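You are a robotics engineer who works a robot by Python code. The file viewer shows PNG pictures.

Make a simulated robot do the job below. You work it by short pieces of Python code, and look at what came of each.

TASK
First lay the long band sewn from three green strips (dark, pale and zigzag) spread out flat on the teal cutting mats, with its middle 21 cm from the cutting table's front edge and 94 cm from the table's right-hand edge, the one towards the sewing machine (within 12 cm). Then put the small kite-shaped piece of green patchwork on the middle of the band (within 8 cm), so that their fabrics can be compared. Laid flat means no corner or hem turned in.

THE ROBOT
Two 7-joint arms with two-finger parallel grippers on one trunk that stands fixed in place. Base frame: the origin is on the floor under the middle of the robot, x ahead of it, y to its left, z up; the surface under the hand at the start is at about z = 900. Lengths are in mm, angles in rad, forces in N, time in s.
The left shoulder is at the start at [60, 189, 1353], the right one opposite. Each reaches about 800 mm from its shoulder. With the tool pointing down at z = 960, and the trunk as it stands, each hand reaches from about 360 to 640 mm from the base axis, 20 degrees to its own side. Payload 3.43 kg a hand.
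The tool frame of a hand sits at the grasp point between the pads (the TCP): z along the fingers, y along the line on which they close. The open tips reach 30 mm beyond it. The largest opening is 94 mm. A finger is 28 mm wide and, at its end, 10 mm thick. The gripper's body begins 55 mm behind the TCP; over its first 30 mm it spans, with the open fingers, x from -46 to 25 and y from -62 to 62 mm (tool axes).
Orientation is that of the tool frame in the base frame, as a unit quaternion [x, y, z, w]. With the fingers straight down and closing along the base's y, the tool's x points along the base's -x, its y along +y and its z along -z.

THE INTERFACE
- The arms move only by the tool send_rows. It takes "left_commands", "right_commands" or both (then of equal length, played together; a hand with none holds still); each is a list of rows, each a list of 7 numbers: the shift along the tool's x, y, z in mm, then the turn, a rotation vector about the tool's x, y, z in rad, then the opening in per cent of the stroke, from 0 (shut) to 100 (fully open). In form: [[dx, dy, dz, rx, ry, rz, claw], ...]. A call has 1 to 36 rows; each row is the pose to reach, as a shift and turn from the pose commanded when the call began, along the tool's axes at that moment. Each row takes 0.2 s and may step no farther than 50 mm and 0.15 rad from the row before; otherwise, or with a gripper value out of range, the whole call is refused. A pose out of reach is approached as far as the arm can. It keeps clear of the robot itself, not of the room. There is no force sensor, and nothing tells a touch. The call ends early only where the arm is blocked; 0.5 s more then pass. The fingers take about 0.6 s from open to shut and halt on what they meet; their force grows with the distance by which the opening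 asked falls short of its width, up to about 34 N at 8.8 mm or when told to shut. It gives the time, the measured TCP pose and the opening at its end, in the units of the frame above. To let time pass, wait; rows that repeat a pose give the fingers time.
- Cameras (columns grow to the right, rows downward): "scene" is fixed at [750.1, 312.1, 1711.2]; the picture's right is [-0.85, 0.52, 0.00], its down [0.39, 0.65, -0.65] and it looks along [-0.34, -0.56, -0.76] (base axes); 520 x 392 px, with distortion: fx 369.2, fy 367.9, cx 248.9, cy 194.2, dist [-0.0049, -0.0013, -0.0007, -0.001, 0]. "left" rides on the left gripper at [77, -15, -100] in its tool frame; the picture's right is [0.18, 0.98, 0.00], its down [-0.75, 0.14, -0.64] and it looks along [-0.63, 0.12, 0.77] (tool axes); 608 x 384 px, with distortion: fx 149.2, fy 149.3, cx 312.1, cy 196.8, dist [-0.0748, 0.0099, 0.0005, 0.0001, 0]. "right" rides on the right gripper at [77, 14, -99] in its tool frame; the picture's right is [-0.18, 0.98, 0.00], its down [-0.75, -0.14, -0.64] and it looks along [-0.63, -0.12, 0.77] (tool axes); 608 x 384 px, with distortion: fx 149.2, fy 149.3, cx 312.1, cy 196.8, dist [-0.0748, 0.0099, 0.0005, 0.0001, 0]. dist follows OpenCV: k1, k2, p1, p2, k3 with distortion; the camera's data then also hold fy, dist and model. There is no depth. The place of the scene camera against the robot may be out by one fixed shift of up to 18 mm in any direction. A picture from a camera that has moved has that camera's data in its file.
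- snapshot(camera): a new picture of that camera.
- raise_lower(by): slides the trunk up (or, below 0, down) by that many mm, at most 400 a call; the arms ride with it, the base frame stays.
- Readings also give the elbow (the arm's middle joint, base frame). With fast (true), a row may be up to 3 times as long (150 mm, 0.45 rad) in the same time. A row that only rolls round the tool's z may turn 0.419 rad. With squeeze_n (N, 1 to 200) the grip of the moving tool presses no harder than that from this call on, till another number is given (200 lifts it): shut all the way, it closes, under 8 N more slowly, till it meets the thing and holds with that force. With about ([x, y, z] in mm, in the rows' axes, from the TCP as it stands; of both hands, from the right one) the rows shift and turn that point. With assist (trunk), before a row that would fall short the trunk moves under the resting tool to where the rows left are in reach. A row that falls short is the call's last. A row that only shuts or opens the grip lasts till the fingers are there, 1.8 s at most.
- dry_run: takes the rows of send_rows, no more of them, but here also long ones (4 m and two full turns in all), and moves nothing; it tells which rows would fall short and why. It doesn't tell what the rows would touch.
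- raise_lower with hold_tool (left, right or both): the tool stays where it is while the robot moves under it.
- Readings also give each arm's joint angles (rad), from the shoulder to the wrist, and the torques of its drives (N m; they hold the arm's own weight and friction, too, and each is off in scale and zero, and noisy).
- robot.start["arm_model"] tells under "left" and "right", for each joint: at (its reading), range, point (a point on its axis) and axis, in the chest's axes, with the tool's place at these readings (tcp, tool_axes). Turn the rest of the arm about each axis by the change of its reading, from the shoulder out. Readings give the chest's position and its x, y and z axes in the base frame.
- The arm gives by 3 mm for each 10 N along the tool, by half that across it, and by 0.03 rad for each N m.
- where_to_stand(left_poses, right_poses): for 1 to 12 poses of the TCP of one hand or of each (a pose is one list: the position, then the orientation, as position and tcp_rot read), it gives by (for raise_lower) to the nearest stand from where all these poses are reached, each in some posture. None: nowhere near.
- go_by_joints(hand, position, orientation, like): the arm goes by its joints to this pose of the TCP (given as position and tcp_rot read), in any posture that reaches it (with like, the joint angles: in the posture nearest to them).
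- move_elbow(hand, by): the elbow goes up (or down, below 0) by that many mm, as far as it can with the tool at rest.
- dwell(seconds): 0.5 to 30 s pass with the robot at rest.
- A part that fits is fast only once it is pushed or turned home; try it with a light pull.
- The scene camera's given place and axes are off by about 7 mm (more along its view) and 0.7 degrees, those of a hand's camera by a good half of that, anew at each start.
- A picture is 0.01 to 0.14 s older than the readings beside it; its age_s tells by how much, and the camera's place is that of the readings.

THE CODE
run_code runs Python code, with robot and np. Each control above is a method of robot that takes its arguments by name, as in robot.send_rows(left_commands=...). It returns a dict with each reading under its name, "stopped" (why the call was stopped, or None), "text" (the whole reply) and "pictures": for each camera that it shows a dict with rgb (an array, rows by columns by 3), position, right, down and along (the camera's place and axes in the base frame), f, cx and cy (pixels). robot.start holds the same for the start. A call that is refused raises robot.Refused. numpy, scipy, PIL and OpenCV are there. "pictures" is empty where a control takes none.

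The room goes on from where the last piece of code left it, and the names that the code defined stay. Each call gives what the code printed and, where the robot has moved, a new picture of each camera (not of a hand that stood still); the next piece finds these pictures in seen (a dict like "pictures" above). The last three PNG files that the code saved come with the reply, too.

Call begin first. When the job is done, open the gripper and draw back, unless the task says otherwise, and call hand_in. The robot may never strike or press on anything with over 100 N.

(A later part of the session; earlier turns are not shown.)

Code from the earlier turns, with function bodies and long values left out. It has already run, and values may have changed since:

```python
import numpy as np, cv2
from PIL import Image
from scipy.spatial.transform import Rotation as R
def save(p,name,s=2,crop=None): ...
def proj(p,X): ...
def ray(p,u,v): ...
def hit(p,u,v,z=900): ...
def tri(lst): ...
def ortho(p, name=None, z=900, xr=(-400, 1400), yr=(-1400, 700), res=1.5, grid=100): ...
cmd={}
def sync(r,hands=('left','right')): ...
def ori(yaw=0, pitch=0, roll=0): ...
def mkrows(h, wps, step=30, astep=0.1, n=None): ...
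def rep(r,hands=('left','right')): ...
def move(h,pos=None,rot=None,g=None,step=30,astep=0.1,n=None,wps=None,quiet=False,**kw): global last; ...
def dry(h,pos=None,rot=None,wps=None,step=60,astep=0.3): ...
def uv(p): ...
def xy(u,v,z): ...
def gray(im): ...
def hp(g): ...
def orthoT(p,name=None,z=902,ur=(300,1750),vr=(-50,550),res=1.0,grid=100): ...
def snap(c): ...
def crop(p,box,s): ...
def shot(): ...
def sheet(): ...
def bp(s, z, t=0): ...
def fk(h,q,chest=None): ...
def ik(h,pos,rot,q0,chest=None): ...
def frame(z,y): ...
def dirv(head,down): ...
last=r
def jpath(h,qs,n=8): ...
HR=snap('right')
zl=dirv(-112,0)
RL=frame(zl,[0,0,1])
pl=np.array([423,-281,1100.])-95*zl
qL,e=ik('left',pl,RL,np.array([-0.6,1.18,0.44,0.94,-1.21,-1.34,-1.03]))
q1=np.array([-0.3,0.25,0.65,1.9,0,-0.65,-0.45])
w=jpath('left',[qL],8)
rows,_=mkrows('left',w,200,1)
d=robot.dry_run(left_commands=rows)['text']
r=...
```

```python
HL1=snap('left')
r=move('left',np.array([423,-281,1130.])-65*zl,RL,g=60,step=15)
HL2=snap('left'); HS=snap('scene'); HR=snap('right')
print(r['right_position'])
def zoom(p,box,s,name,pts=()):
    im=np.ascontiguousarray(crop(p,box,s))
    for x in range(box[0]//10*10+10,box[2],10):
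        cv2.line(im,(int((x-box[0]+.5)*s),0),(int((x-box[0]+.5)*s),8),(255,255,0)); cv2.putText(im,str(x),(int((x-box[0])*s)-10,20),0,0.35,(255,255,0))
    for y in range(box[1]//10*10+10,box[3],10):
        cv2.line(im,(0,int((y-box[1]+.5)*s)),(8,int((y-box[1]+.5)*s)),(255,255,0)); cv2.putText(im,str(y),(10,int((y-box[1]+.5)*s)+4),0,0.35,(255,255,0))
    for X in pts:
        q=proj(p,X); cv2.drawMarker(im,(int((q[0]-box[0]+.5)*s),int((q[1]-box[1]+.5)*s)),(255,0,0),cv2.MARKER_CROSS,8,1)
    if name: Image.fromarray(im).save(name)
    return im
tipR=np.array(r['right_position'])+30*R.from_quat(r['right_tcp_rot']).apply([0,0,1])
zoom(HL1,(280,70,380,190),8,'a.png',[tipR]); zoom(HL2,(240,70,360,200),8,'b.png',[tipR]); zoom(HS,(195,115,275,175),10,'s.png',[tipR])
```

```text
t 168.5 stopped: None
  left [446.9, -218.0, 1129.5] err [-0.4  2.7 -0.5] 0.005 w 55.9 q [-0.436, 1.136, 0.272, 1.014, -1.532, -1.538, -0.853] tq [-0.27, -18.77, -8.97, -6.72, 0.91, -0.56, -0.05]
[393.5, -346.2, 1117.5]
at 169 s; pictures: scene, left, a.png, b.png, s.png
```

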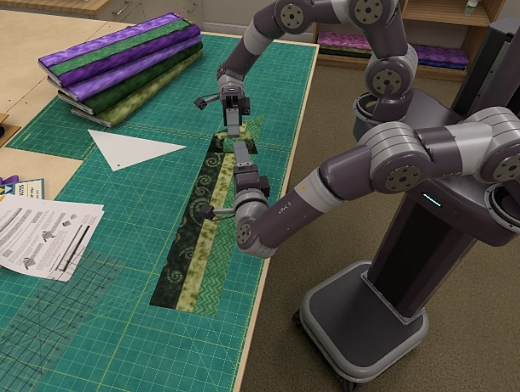

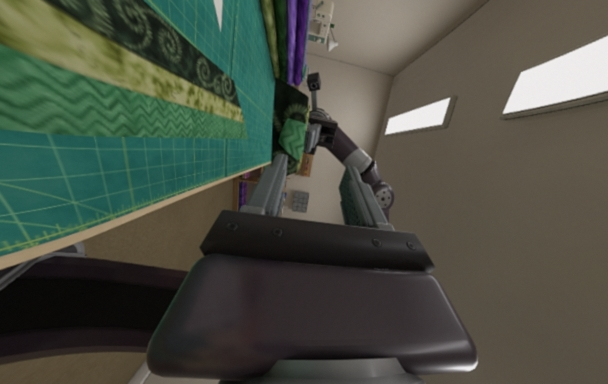

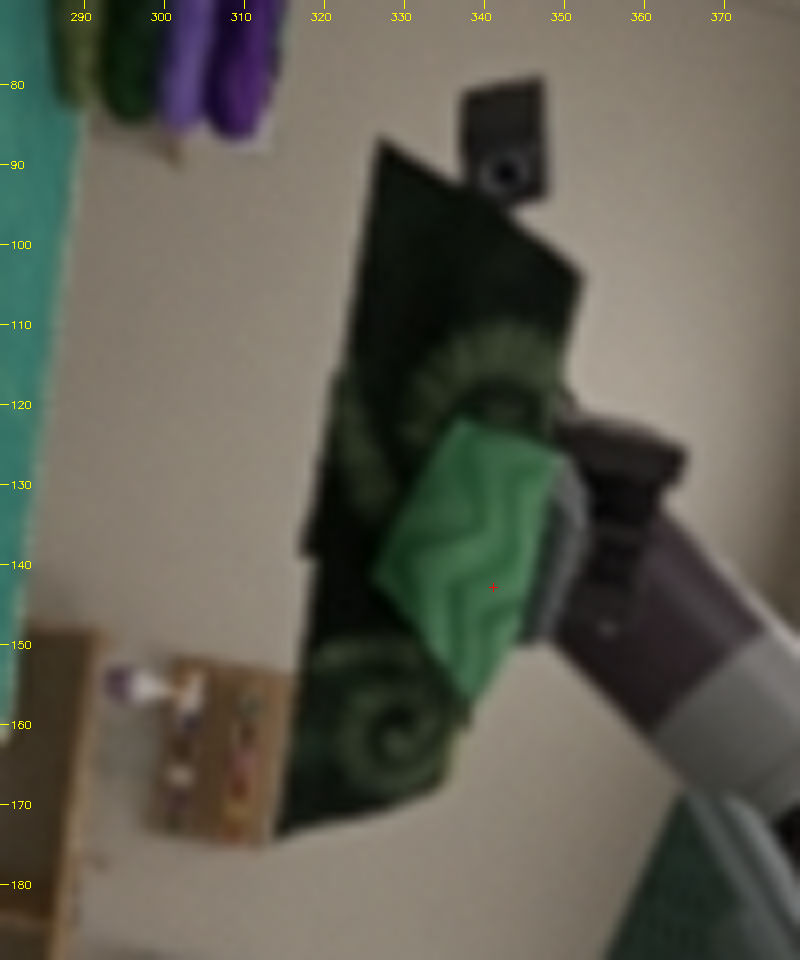

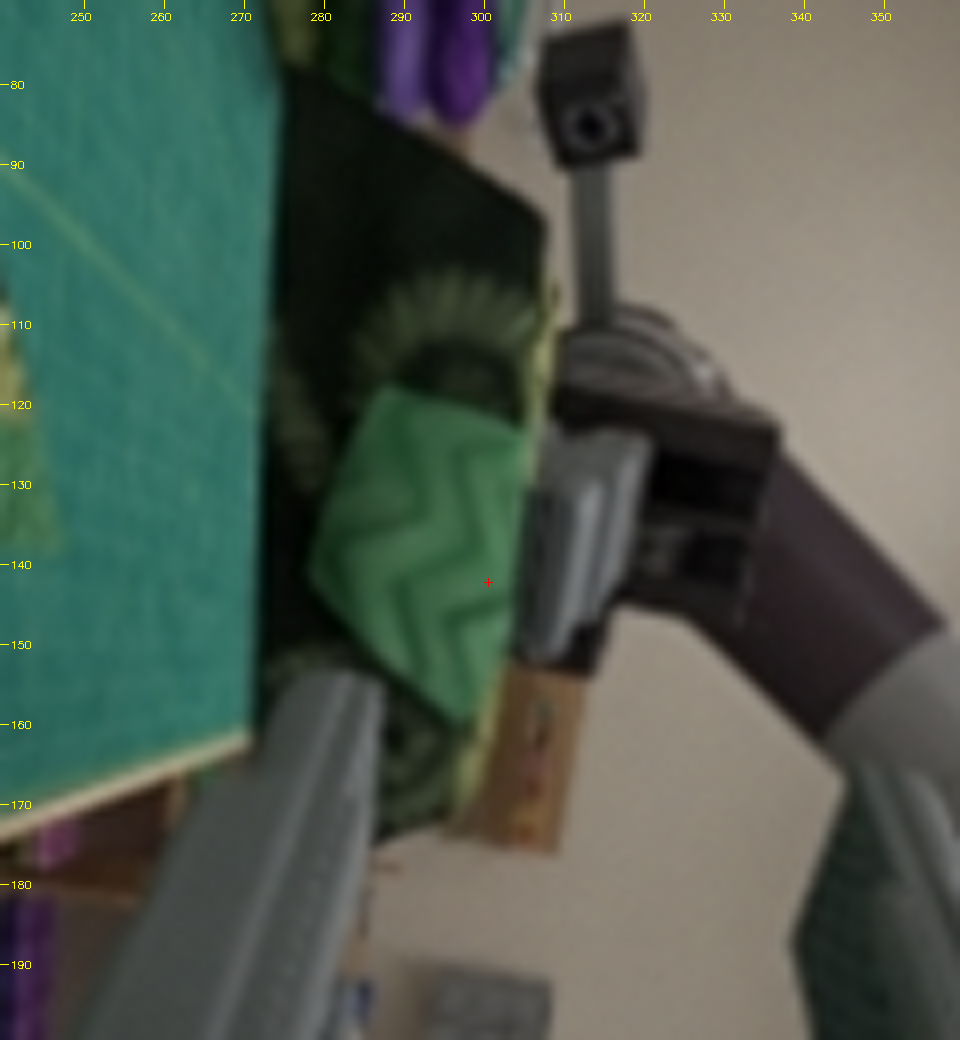

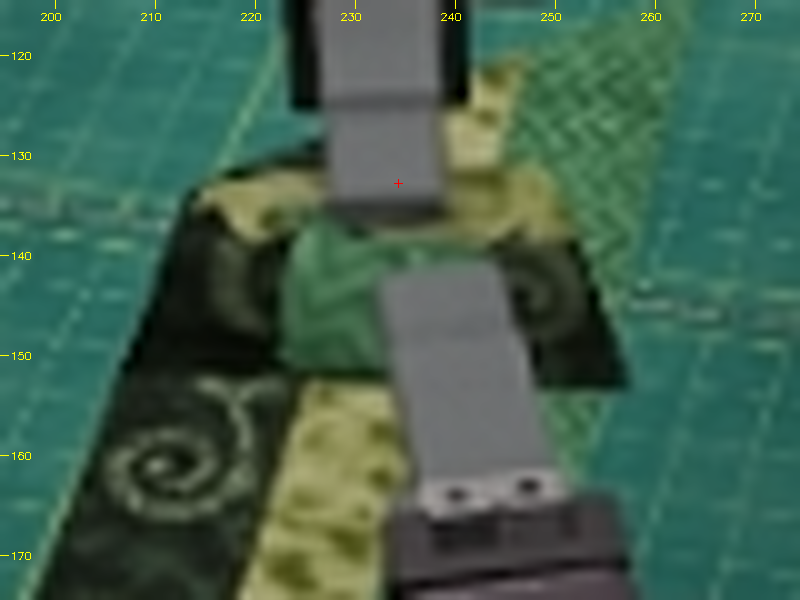

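```python
pR=np.array(r['right_position']); qRr=R.from_quat(r['right_tcp_rot'])
def inR(X): return qRr.inv().apply(X-pR)
pts={'z1':((337.3,122),(287.5,118)),'z2':((326.3,141.8),(278,141)),'z3':((338.5,157.5),(297.5,159.5)),'dfold':((352.5,103.7),(307.6,97)),'lens':((342.6,91),(313.4,85)),'d1':((327,86.5),(275.5,76.5))}
for k,(a,b) in pts.items():
    X,res=tri([(HL1,*a),(HL2,*b)]); print(k,X,'in right tool',inR(X),res)
X,res=tri([(HL1,327,86.5),(HR,200+616/4-.5,40+170/4-.5)]); print('d1 by left+right',X,inR(X),res)
X,res=tri([(HL2,307.6,97),(HR,200+410/4-.5,40+300/4-.5)]); print('dfold by left+right',X,inR(X),res)
off=np.array([233,136.5])-proj(HS,tipR); print(off)
for k,s in (('z1',(222.7,151)),('z2',(237.3,151.5))):
    a,b=pts[k]; X,res=tri([(HL1,*a),(HL2,*b),(HS,*(np.array(s)-off))]); print(k,X,inR(X),res)
X,res=tri([(HL1,314,174),(HS,*(np.array([257.3,153.3])-off))]); print('d2',X,inR(X),res)
```

```text
z1 [ 445.21 -315.   1094.48] in right tool [30.93 15.56 54.58] [array([-0. ,  0.1]), array([ 0. , -0.2])]
z2 [ 420.35 -300.88 1085.63] in right tool [ 2.36 24.26 56.53] [array([-0. , -0.1]), array([0. , 0.1])]
z3 [ 394.82 -299.26 1112.68] in right tool [-20.96  -1.01  42.28] [array([-0. ,  0.1]), array([-0. , -0.2])]
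dfold [ 457.88 -346.17 1113.65] in right tool [56.76 -0.49 30.61] [array([-0.1,  0.5]), array([ 0.1, -0.6])]
lens [ 413.19 -479.28 1119.84] in right tool [  80.12   12.53 -107.36] [array([-0. ,  0.1]), array([ 0. , -0.1])]
d1 [ 468.93 -355.01 1072.94] in right tool [70.74 40.16 33.69] [array([-0.,  0.]), array([ 0. , -0.1])]
d1 by left+right [ 462.96 -368.1  1074.16] [71.65 40.94 19.3 ] [array([-0.1,  0.2]), array([-0.1, -0.5])]
dfold by left+right [ 454.57 -352.15 1112.33] [56.67  1.77 24.02] [array([-0.9, -0.6]), array([-1.5,  1. ])]
[-1.3  3.7]
z1 [ 447.8  -308.45 1093.81] [30.12 15.25 61.6 ] [array([0.2, 1.4]), array([-1.4,  1.1]), array([-1.2, -0.4])]
z2 [ 415.67 -300.53 1084.77] [-1.93 25.39 54.77] [array([-1.4,  2.3]), array([-0.6,  3. ]), array([-2.9, -0.8])]
d2 [ 368.5  -273.63 1076.89] [-56.21  33.07  57.34] [array([-1.1,  2.2]), array([-1.4, -0.7])]
at 169 s; pictures: none, as the robot has not moved
```

```python
zr2=dirv(58,-25); RR2=frame(zr2,[0,0,-1]); tip2=np.array([408,-320,1140.])
dry('right',tip2-30*zr2,RR2,step=20,astep=0.1)
print(ik('right',tip2-30*zr2,RR2,np.array(last['right_joint angles'])))
rows,_=mkrows('right',[(tip2-30*zr2,RR2,None)],20,0.1)
if 'every row is in reach' in robot.dry_run(right_commands=rows)['text']:
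    r=move('right',tip2-30*zr2,RR2,step=8,astep=0.05)
    r=move('left',np.array([423,-281,1100.])-75*zl,RL,step=15)
    HL1=snap('left')
    r=move('left',np.array([423,-281,1155.])-65*zl,RL,step=15)
    HL2=snap('left'); HS=snap('scene'); HR=snap('right')
    pR=np.array(r['right_position']); qRr=R.from_quat(r['right_tcp_rot']); tipR=pR+30*qRr.apply([0,0,1])
    zoom(HL1,(280,70,380,190),8,'a.png',[tipR]); zoom(HL2,(260,70,360,190),8,'b.png',[tipR]); zoom(HR,(260,60,400,220),6,'s.png',[tipR])
```

```text
right hand would fall short: row 6 (row 6: joint 6 at its end (1 is at the shoulder); short by 1.0 mm and 0.07 rad; the last pose is in reach with the trunk moved by -350.0 mm; with assist the robot looks for a place from which the rows are in reach)
(array([ 0.95,  1.36, -0.21,  1.87, -1.88, -1.96, -1.44]), np.float64(0.19535338568075622))
at 169 s; pictures: scene
```

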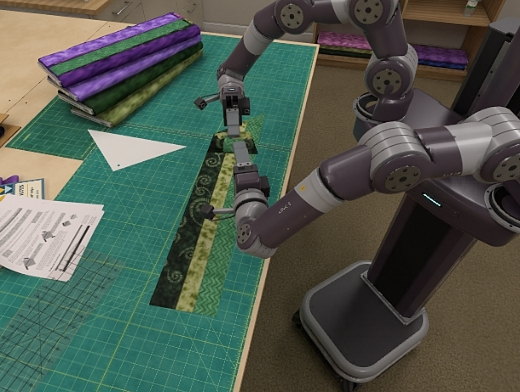

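```python
print(last['chest position'])
for tip in ([408,-320,1140],[408,-320,1190],[440,-290,1190]):
  for hd,up in ((58,15),(52,20),(45,20)):
    z_=dirv(hd,-up); R_=frame(z_,[0,0,-1]); p_=np.array(tip,float)-30*z_
    q,e=ik('right',p_,R_,np.array(last['right_joint angles']))
    rows,_=mkrows('right',[(p_,R_,None)],20,0.1)
    print(tip,hd,up,q,round(e,3),robot.dry_run(right_commands=rows)['text'][:70])
```

```text
[1.9, -2.2, 1254.2]
[408, -320, 1140] 58 15 [ 0.96  0.77  0.9   1.11 -1.85 -1.96 -1.21] 0.0 every row is in reach
[408, -320, 1140] 52 20 [ 0.96  1.04  0.4   1.57 -1.82 -1.96 -1.43] 0.002 every row is in reach
[408, -320, 1140] 45 20 [ 0.98  0.66  1.13  1.11 -1.67 -1.96 -1.31] 0.0 every row is in reach
[408, -320, 1190] 58 15 [ 0.96  0.7   0.7   1.38 -1.85 -1.96 -1.21] 0.001 every row is in reach
[408, -320, 1190] 52 20 [ 0.97  1.08  0.02  1.9  -1.82 -1.96 -1.42] 0.005 every row is in reach
[408, -320, 1190] 45 20 [ 0.98  0.56  0.96  1.37 -1.67 -1.96 -1.31] 0.001 every row is in reach
[440, -290, 1190] 58 15 [ 0.85  0.5   1.13  1.02 -1.7  -1.94 -1.06] 0.0 every row is in reach
[440, -290, 1190] 52 20 [ 0.85  0.63  0.88  1.33 -1.64 -1.96 -1.25] 0.001 every row is in reach
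[440, -290, 1190] 45 20 [ 0.86  0.41  1.25  1.15 -1.52 -1.92 -1.21] 0.0 every row is in reach
at 169 s; pictures: scene
```

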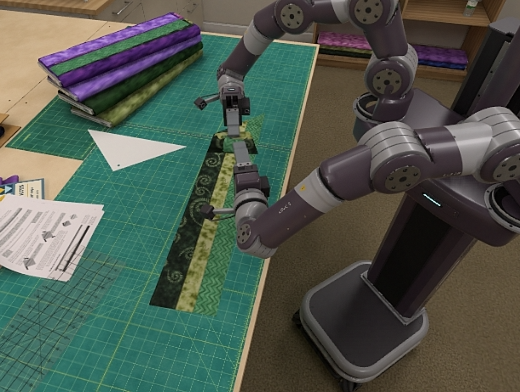

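```python
zr2=dirv(53,-17); RR2=frame(zr2,[0,0,-1]); tip2=np.array([408,-322,1135.])
r=move('right',tip2-30*zr2,RR2,step=8,astep=0.05)
r=move('left',np.array([425,-281,1100.])-70*zl,RL,step=15)
HL1=snap('left')
r=move('left',np.array([425,-281,1160.])-65*zl,RL,g=80,step=15)
HL2=snap('left'); HS=snap('scene'); HR=snap('right')
pR=np.array(r['right_position']); qRr=R.from_quat(r['right_tcp_rot']); tipR=pR+30*qRr.apply([0,0,1])
zoom(HL1,(280,70,380,190),8,'a.png',[tipR]); zoom(HL2,(250,70,350,190),8,'b.png',[tipR]); zoom(HR,(260,60,400,220),6,'s.png',[tipR]);
```

```text
t 170.9 stopped: None
  right [390.1, -344.1, 1127.6] err [-0.6  0.8  1.4] 0.005 w 2.2 q [0.976, 0.66, 1.155, 0.951, -1.768, -1.963, -1.183] tq [0.55, -12.06, -10.65, -2.72, 0.67, -1.67, -0.08]
t 172.0 stopped: None
  left [451.7, -214.4, 1100.4] err [0.5 1.7 0.4] 0.005 w 55.9 q [-0.424, 1.232, 0.26, 0.941, -1.541, -1.546, -0.864] tq [-0.17, -19.8, -9.1, -6.63, 0.91, -0.51, -0.08]
t 173.3 stopped: None
  left [449.8, -218.4, 1159.1] err [ 0.5  2.3 -0.9] 0.003 w 74.9 q [-0.435, 1.063, 0.276, 1.049, -1.534, -1.534, -0.82] tq [-0.61, -18.57, -9.12, -6.99, 0.96, -0.59, -0.07]
at 173 s; pictures: scene, right, left, a.png, b.png, s.png
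```

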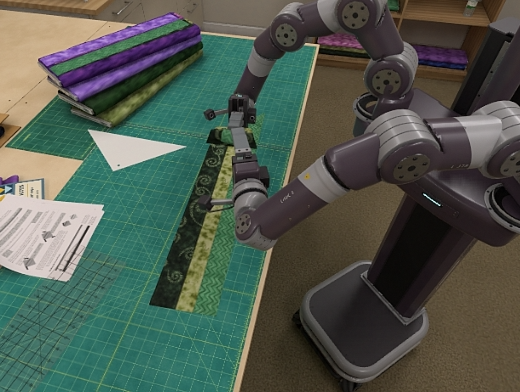

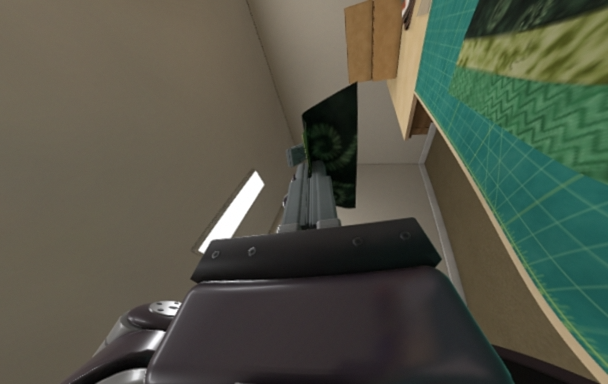

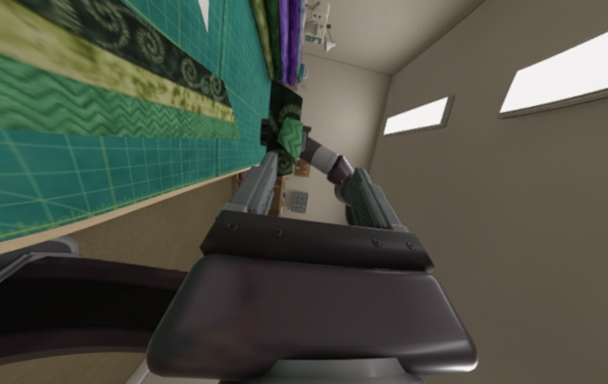

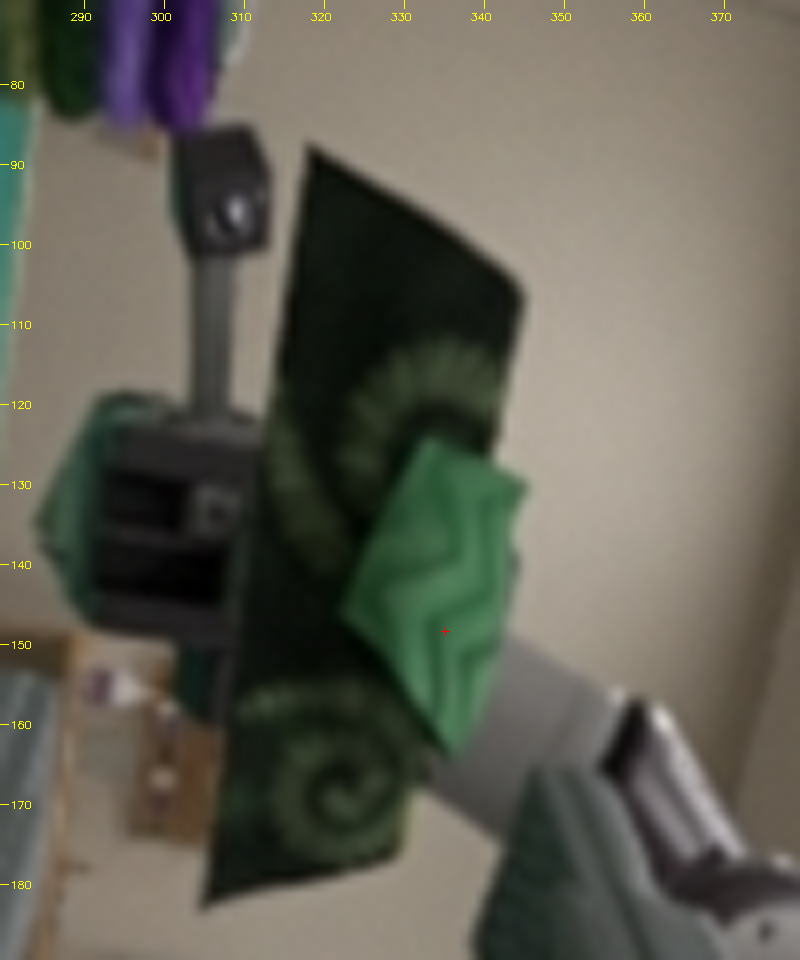

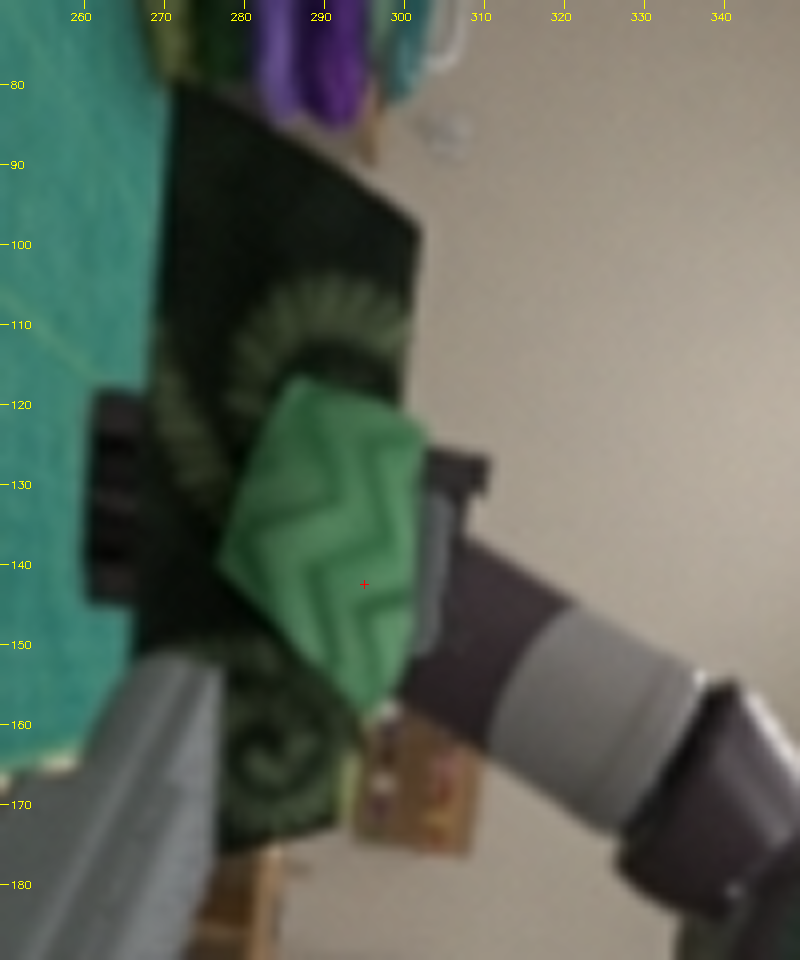

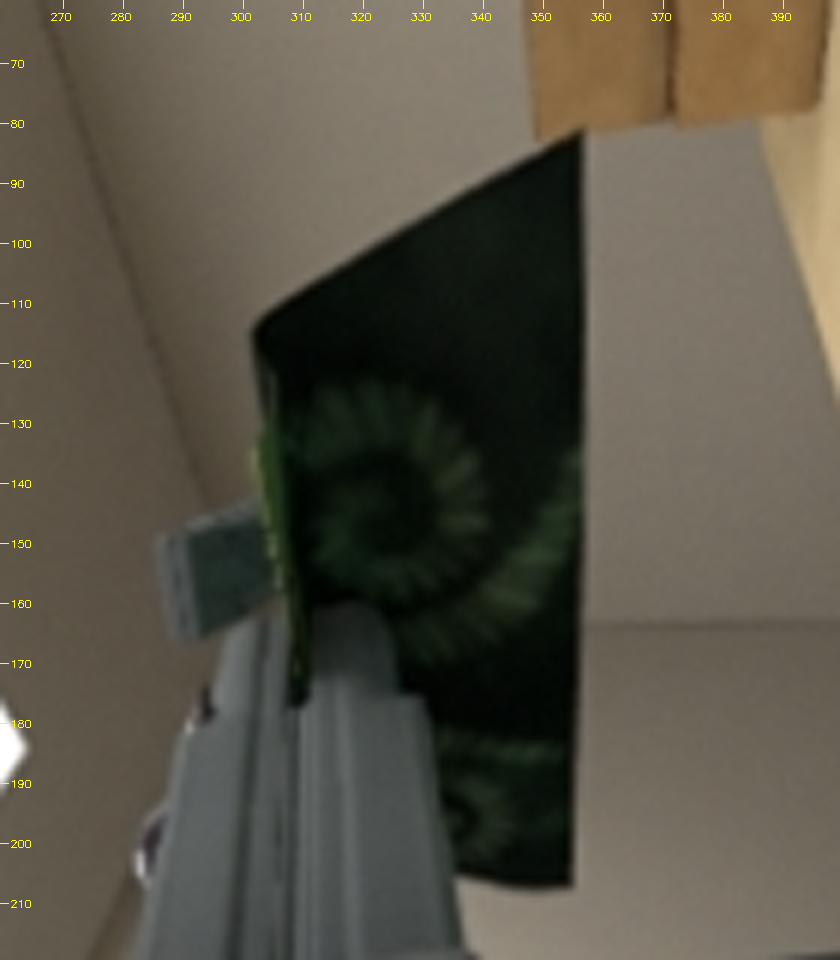

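```python
pts={'z1':((333.2,124),(286.3,116.3)),'z2':((322,146),(276.3,139.6)),'z3':((336,163.8),(295,158.5)),'z0':((345.3,130),(302.8,123.5)),'d1':((318,87.3),(271.3,78.5))}
ref=tipR.copy()
def inL(X): return RL.inv().apply(X-ref)   # x: camera side, y: up, z: along left fingers; origin right tips
print('tipR',tipR)
for k,(a,b) in pts.items():
    X,res=tri([(HL1,*a),(HL2,*b)]); print(k,X,'inR',inR(X),'inL',inL(X),res)
X,res=tri([(HL1,318,87.3),(HR,356.8,81)]); print('d1 L+R',X,inR(X),inL(X),res)
X,res=tri([(HL1,304.6,183),(HR,355,207)]); print('d2 L+R',X,inR(X),inL(X),res)
print('left tcp',inL(np.array(last['left_position'])))
for sx in (-14,14): print('right tip corner',inL(tipR+qRr.apply([sx,0,0])))
```

```text
tipR [ 407.13 -321.2  1136.48]
z1 [ 443.45 -324.63 1122.47] inR [31.11 18.82 44.3 ] inL [ 34.96 -14.   -10.42] [array([-0. ,  0.2]), array([ 0. , -0.2])]
z2 [ 421.68 -304.87 1113.45] inR [ 1.87 28.34 44.2 ] inL [  7.37 -23.03 -20.59] [array([0. , 0.1]), array([ 0. , -0.1])]
z3 [ 399.66 -298.27 1139.9 ] inR [-19.78   0.8   44.18] inL [-15.51   3.42 -18.46] [array([0., 0.]), array([ 0., -0.])]
z0 [ 432.09 -333.11 1143.45] inR [27.07 -5.18 37.35] inL [27.61  6.98  1.69] [array([-0.1,  0.5]), array([ 0.1, -0.5])]
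d1 [ 464.13 -365.82 1096.08] inR [72.55 38.02 17.18] inL [ 69.57 -40.4   20.02] [array([0. , 0.1]), array([ 0. , -0.1])]
d1 L+R [ 470.4  -354.06 1094.22] [70.47 43.61 29.24] [ 70.98 -42.25   6.76] [array([-0.9, -0.9]), array([-1.8,  1.6])]
d2 L+R [ 371.21 -275.25 1097.81] [-56.19  41.58  33.14] [-50.52 -38.67 -29.14] [array([-1. , -0.1]), array([-1.3, -0.2])]
left tcp [   1.06   22.62 -111.3 ]
right tip corner [-13.52   0.06  -3.63]
right tip corner [13.52 -0.06  3.63]
at 173 s; pictures: none, as the robot has not moved
```

```python
RL0=RL
G=ref+RL0.apply([18,-1,-9])   # where the left fingertips' middle should stop
zl=dirv(-118,0); RL=frame(zl,[0,0,1])
dry('left',wps=[(G-70*zl,RL,None),(G-30*zl,RL,None)],step=20)
print(ik('left',G-30*zl,RL,np.array(last['left_joint angles'])))
r=move('left',G-68*zl,RL,g=62,step=10,astep=0.04)
a=snap('left'); s1=snap('scene')
r=move('left',G-48*zl,step=5)
b=snap('left'); s2=snap('scene')
Image.fromarray(np.hstack([zoom(q,(260,70,370,210),6,None) for q in (a,b)])).save('a.png')
Image.fromarray(np.hstack([zoom(q,(195,105,275,175),8,None) for q in (s1,s2)])).save('s.png')
zoom(snap('right'),(260,60,400,220),5,'r.png');
```

```text
every row is in reach
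(array([-0.56,  1.43,  0.06,  0.67, -1.53, -1.51, -0.58]), np.float64(0.00014521013381347186))
t 174.9 stopped: None
  left [459.7, -258.5, 1137.2] err [0.6 1.1 1.7] 0.008 w 58.1 q [-0.492, 1.398, 0.084, 0.682, -1.573, -1.571, -0.59] tq [-0.44, -21.37, -9.08, -7.15, 1.26, -0.3, -0.14]
t 176.1 stopped: None
  left [449.1, -275.4, 1137.5] err [-0.6  1.8  2. ] 0.006 w 58.1 q [-0.525, 1.391, 0.089, 0.688, -1.553, -1.543, -0.595] tq [-0.34, -21.28, -9.33, -7.05, 1.1, -0.39, -0.13]
at 176 s; pictures: scene, left, a.png, s.png, r.png
```

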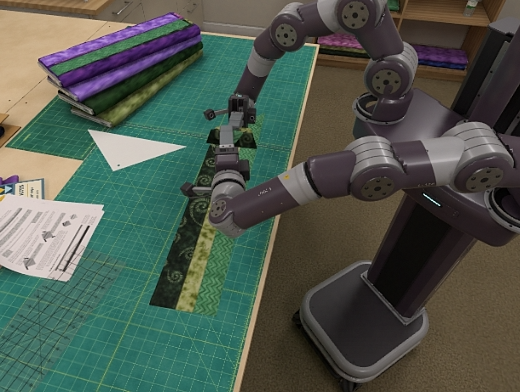

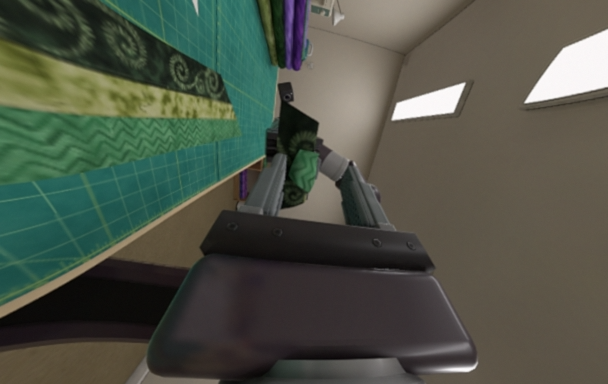

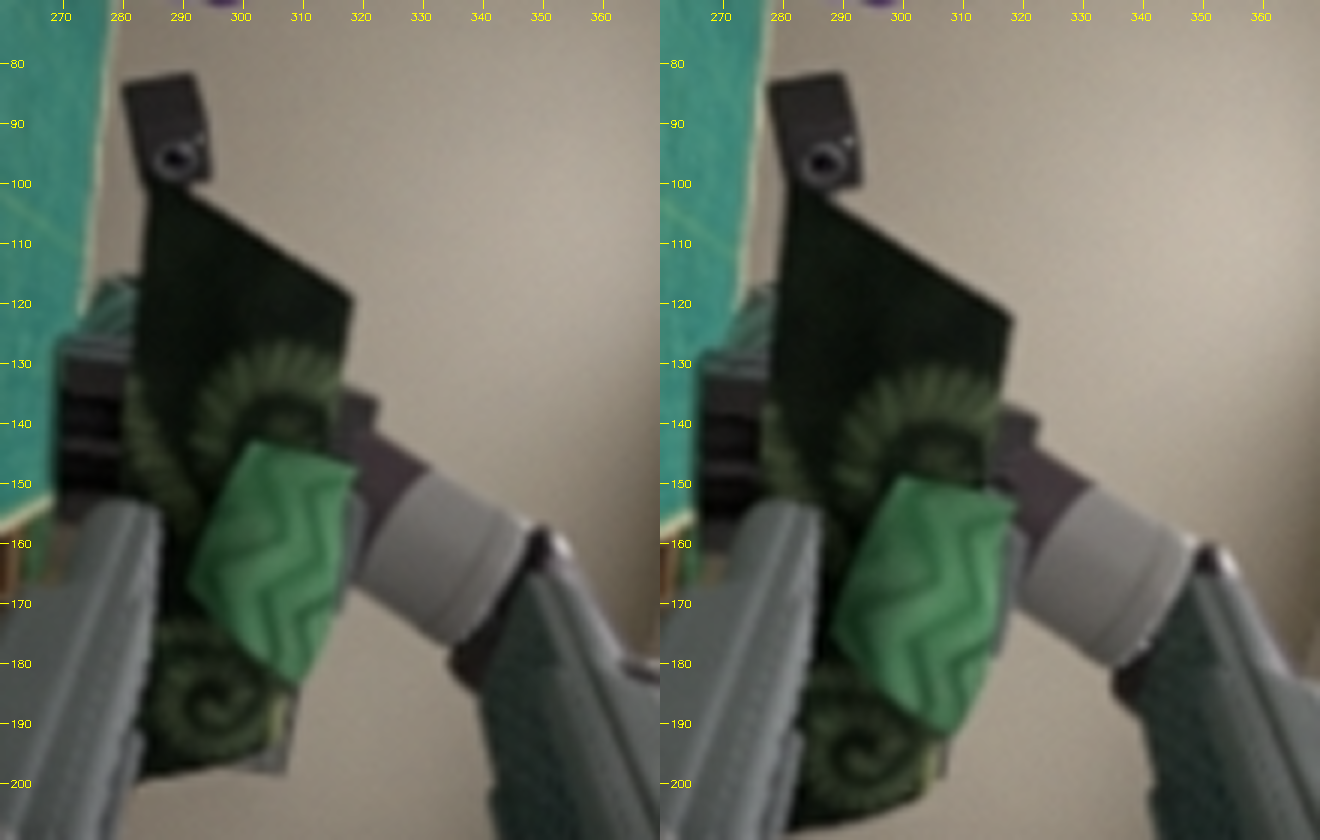

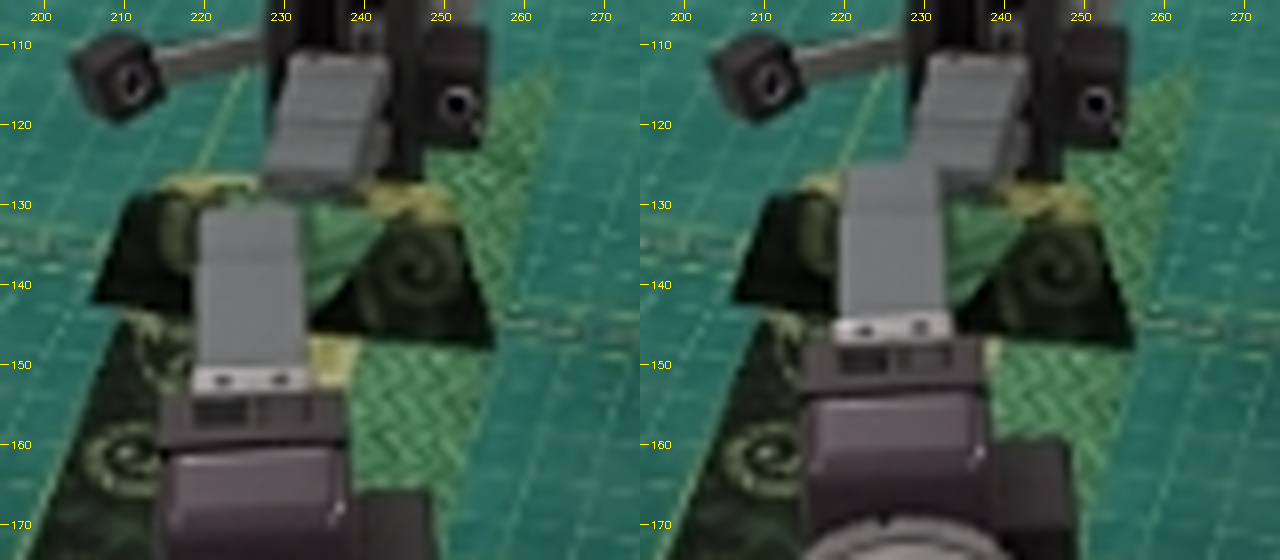

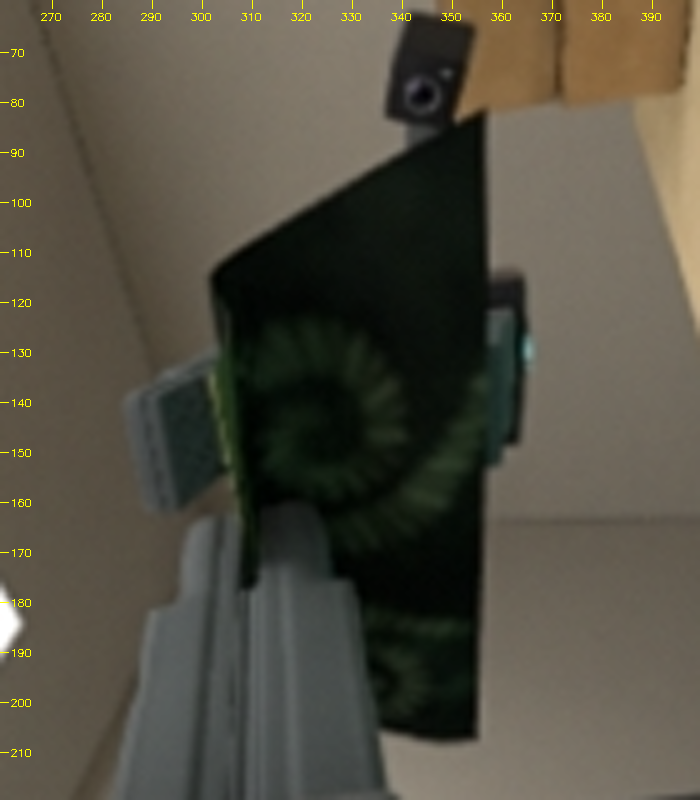

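```python
G2=G+RL.apply([-2,-3,0])
r=move('left',G2-31*zl,step=4)
a=snap('left')
r=move('left',G2-35*zl+[0,0,2],g=42,n=3)
b=snap('left')
r=move('left',G2-40*zl+[0,0,3],g=24,n=3)
c=snap('left')
Image.fromarray(np.hstack([zoom(q,(265,110,355,215),6,None) for q in (a,b,c)])).save('a.png')
zoom(snap('scene'),(195,105,275,175),8,'s.png')
zoom(snap('right'),(260,60,400,220),5,'r.png');
```

```text
t 177.4 stopped: None
  left [441.2, -289.7, 1134.2] err [1.2 1.6 1.7] 0.006 w 58.1 q [-0.557, 1.403, 0.087, 0.679, -1.536, -1.517, -0.597] tq [-0.26, -20.88, -9.34, -7.48, 1.17, -0.37, -0.14]
t 178.8 stopped: None
  left [442.9, -285.2, 1135.3] err [1.  2.6 0.8] 0.005 w 38.9 q [-0.548, 1.389, 0.096, 0.691, -1.539, -1.524, -0.611] tq [-0.38, -21.07, -9.3, -7.44, 1.13, -0.41, -0.15]
t 179.7 stopped: None
  left [442.9, -282.5, 1135.9] err [-1.3  0.8  0.4] 0.005 w 22.9 q [-0.541, 1.382, 0.098, 0.696, -1.545, -1.529, -0.607] tq [-0.31, -20.57, -9.42, -7.36, 1.11, -0.37, -0.11]
at 180 s; pictures: scene, left, a.png, s.png, r.png
```

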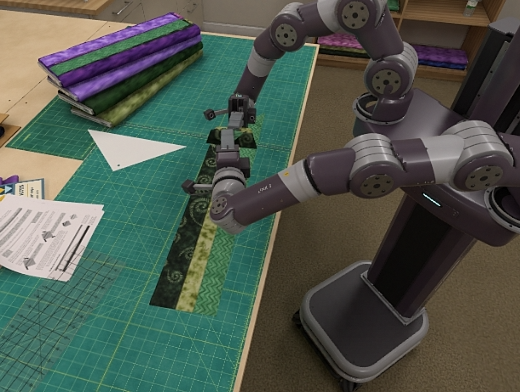

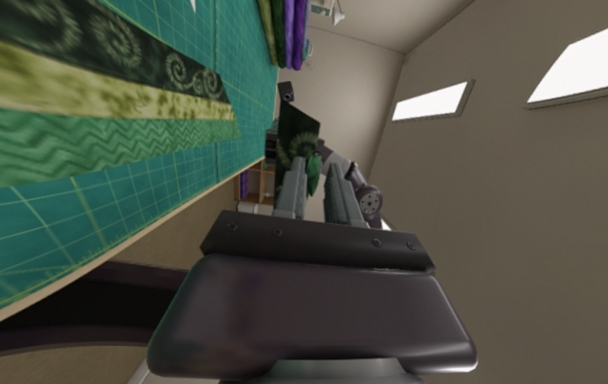

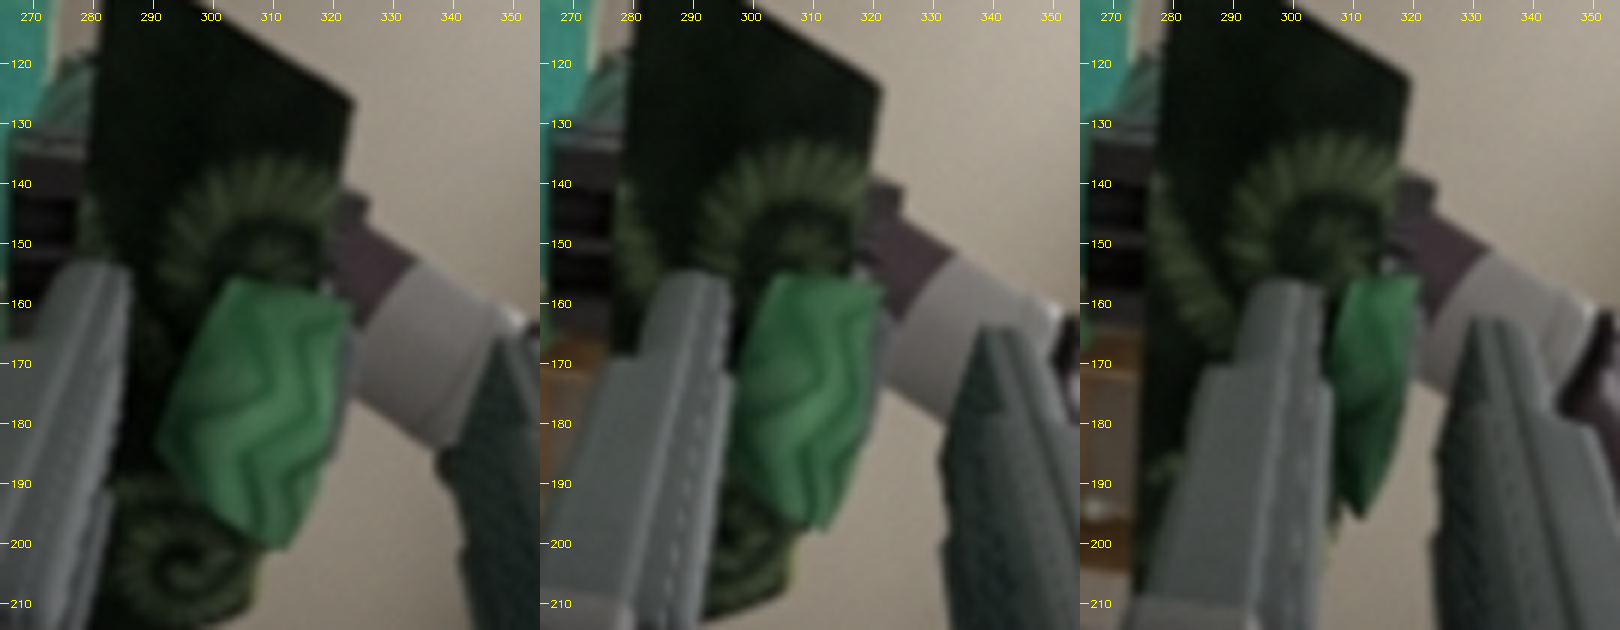

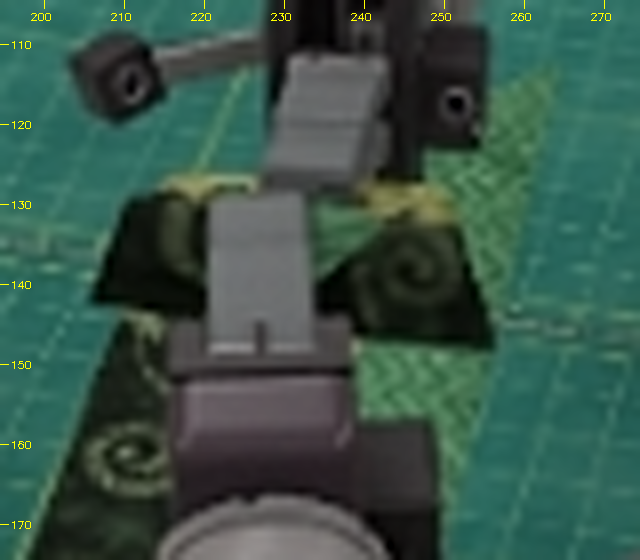

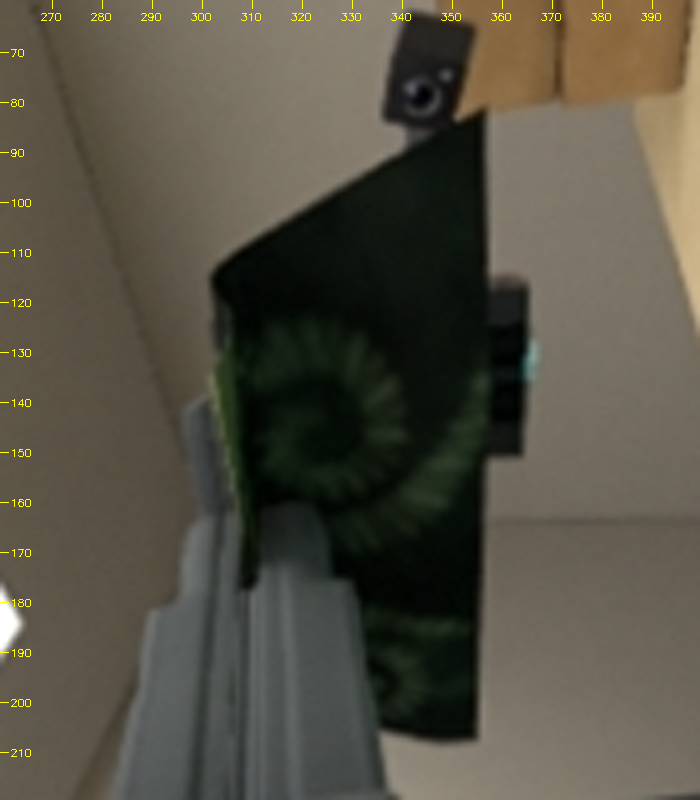

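```python
def bright(p,g=0.6):
    q=dict(p); q['rgb']=(255*(p['rgb']/255.)**g).astype(np.uint8); return q
pl_=np.array(last['left_position']); Rl_=R.from_quat(last['left_tcp_rot'])
marks=[pl_+Rl_.apply([x,-11.4,z]) for x in (-14,14) for z in (30,20,10,0)]
Image.fromarray(np.hstack([zoom(bright(b),(285,145,335,210),13,None),zoom(bright(c),(285,145,335,210),13,None,marks)])).save('a.png')
```

```text
at 180 s; pictures: a.png
```

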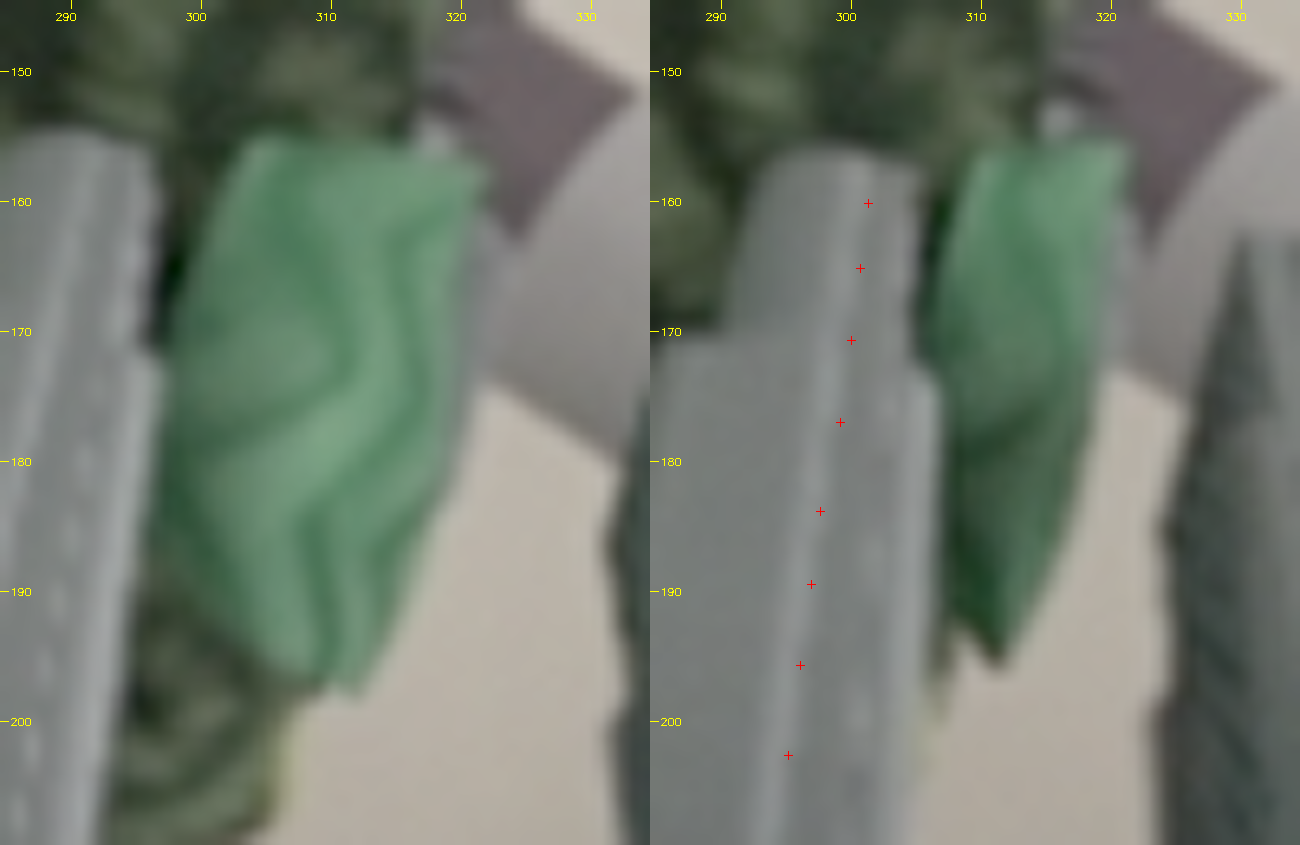

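```python
r=move('left',G2-36*zl+[0,0,-2],g=62,n=4,quiet=True)
r=move('left',G2-90*zl+[0,0,-2],step=10)
zr3=dirv(58,0)
for sg in (1,-1):
    RR3=frame(zr3,[0,0,-1])*R.from_euler('z',sg*68,degrees=True)
    print(sg,'camera side',RR3.apply([1,0,0]))
    dry('right',tip2-30*zr3,RR3,step=20,astep=0.15)
    RL3=RL*R.from_euler('z',-sg*68,degrees=True); print('left cam',RL3.apply([1,0,0]),RL3.apply([0,1,0]),RR3.apply([0,1,0]))
    dry('left',wps=[(None,RL3,None),(G-30*zl,None,None)],step=20,astep=0.15)
```

```text
t 182.7 stopped: None
  left [467.7, -236.8, 1132.0] err [0.  2.4 1.5] 0.006 w 58.2 q [-0.45, 1.393, 0.103, 0.686, -1.597, -1.602, -0.618] tq [-0.5, -20.04, -9.77, -7.53, 1.07, -0.43, -0.08]
1 camera side [ 0.32 -0.2  -0.93]
every row is in reach
left cam [ 0.33 -0.18 -0.93] [ 0.82 -0.44  0.37] [-0.79  0.49 -0.37]
every row is in reach
-1 camera side [ 0.32 -0.2   0.93]
every row is in reach
left cam [ 0.33 -0.18  0.93] [-0.82  0.44  0.37] [ 0.79 -0.49 -0.37]
every row is in reach
at 183 s; pictures: scene, left
```

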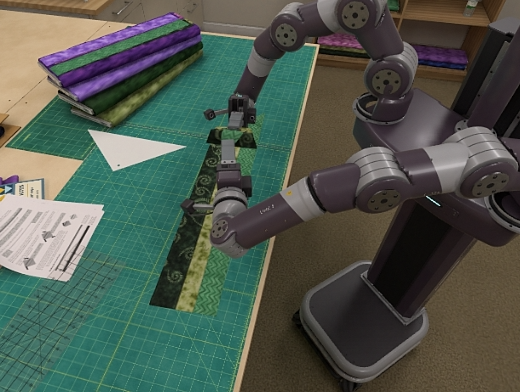

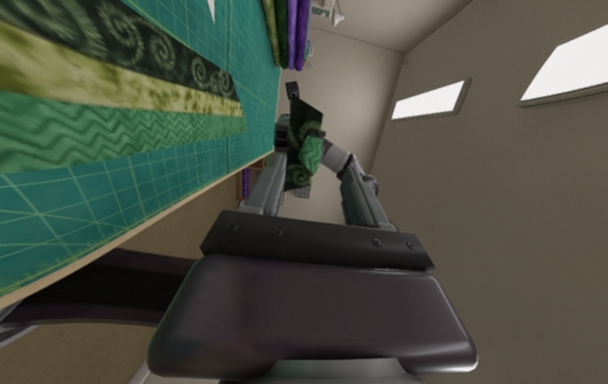

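```python
RR3=frame(zr3,[0,0,-1])*R.from_euler('z',68,degrees=True)
RL3=RL*R.from_euler('z',-68,degrees=True)
r=move('right',tip2-30*zr3,RR3,step=10,astep=0.08)
r=move('left',None,RL3,astep=0.12)
robot.dwell(seconds=0.6)
HL1=snap('left'); HS=snap('scene'); HR=snap('right')
pR=np.array(r['right_position']); qRr=R.from_quat(r['right_tcp_rot']); tipR=pR+30*qRr.apply([0,0,1])
zoom(bright(HL1,.8),(260,70,380,200),7,'a.png',[tipR]); zoom(bright(HS,.8),(195,100,275,175),10,'s.png',[tipR]); zoom(bright(HR,.8),(260,70,380,220),6,'r.png',[tipR]);
```

```text
t 186.4 stopped: None
  right [393.1, -345.9, 1136.4] err [1.  1.5 1.4] 0.002 w 2.2 q [0.981, 0.567, 0.927, 1.192, -1.955, -1.749, 0.031] tq [0.05, -12.19, -11.47, -3.47, 0.67, -1.63, -0.01]
t 188.9 stopped: None
  left [468.1, -236.4, 1132.3] err [0.4 2.8 1.8] 0.001 w 58.2 q [-0.45, 1.429, 0.007, 0.764, -1.593, -1.604, 0.555] tq [-0.32, -20.39, -9.34, -7.66, 1.12, -0.43, -0.12]
at 189 s; pictures: scene, right, left, a.png, s.png, r.png
```

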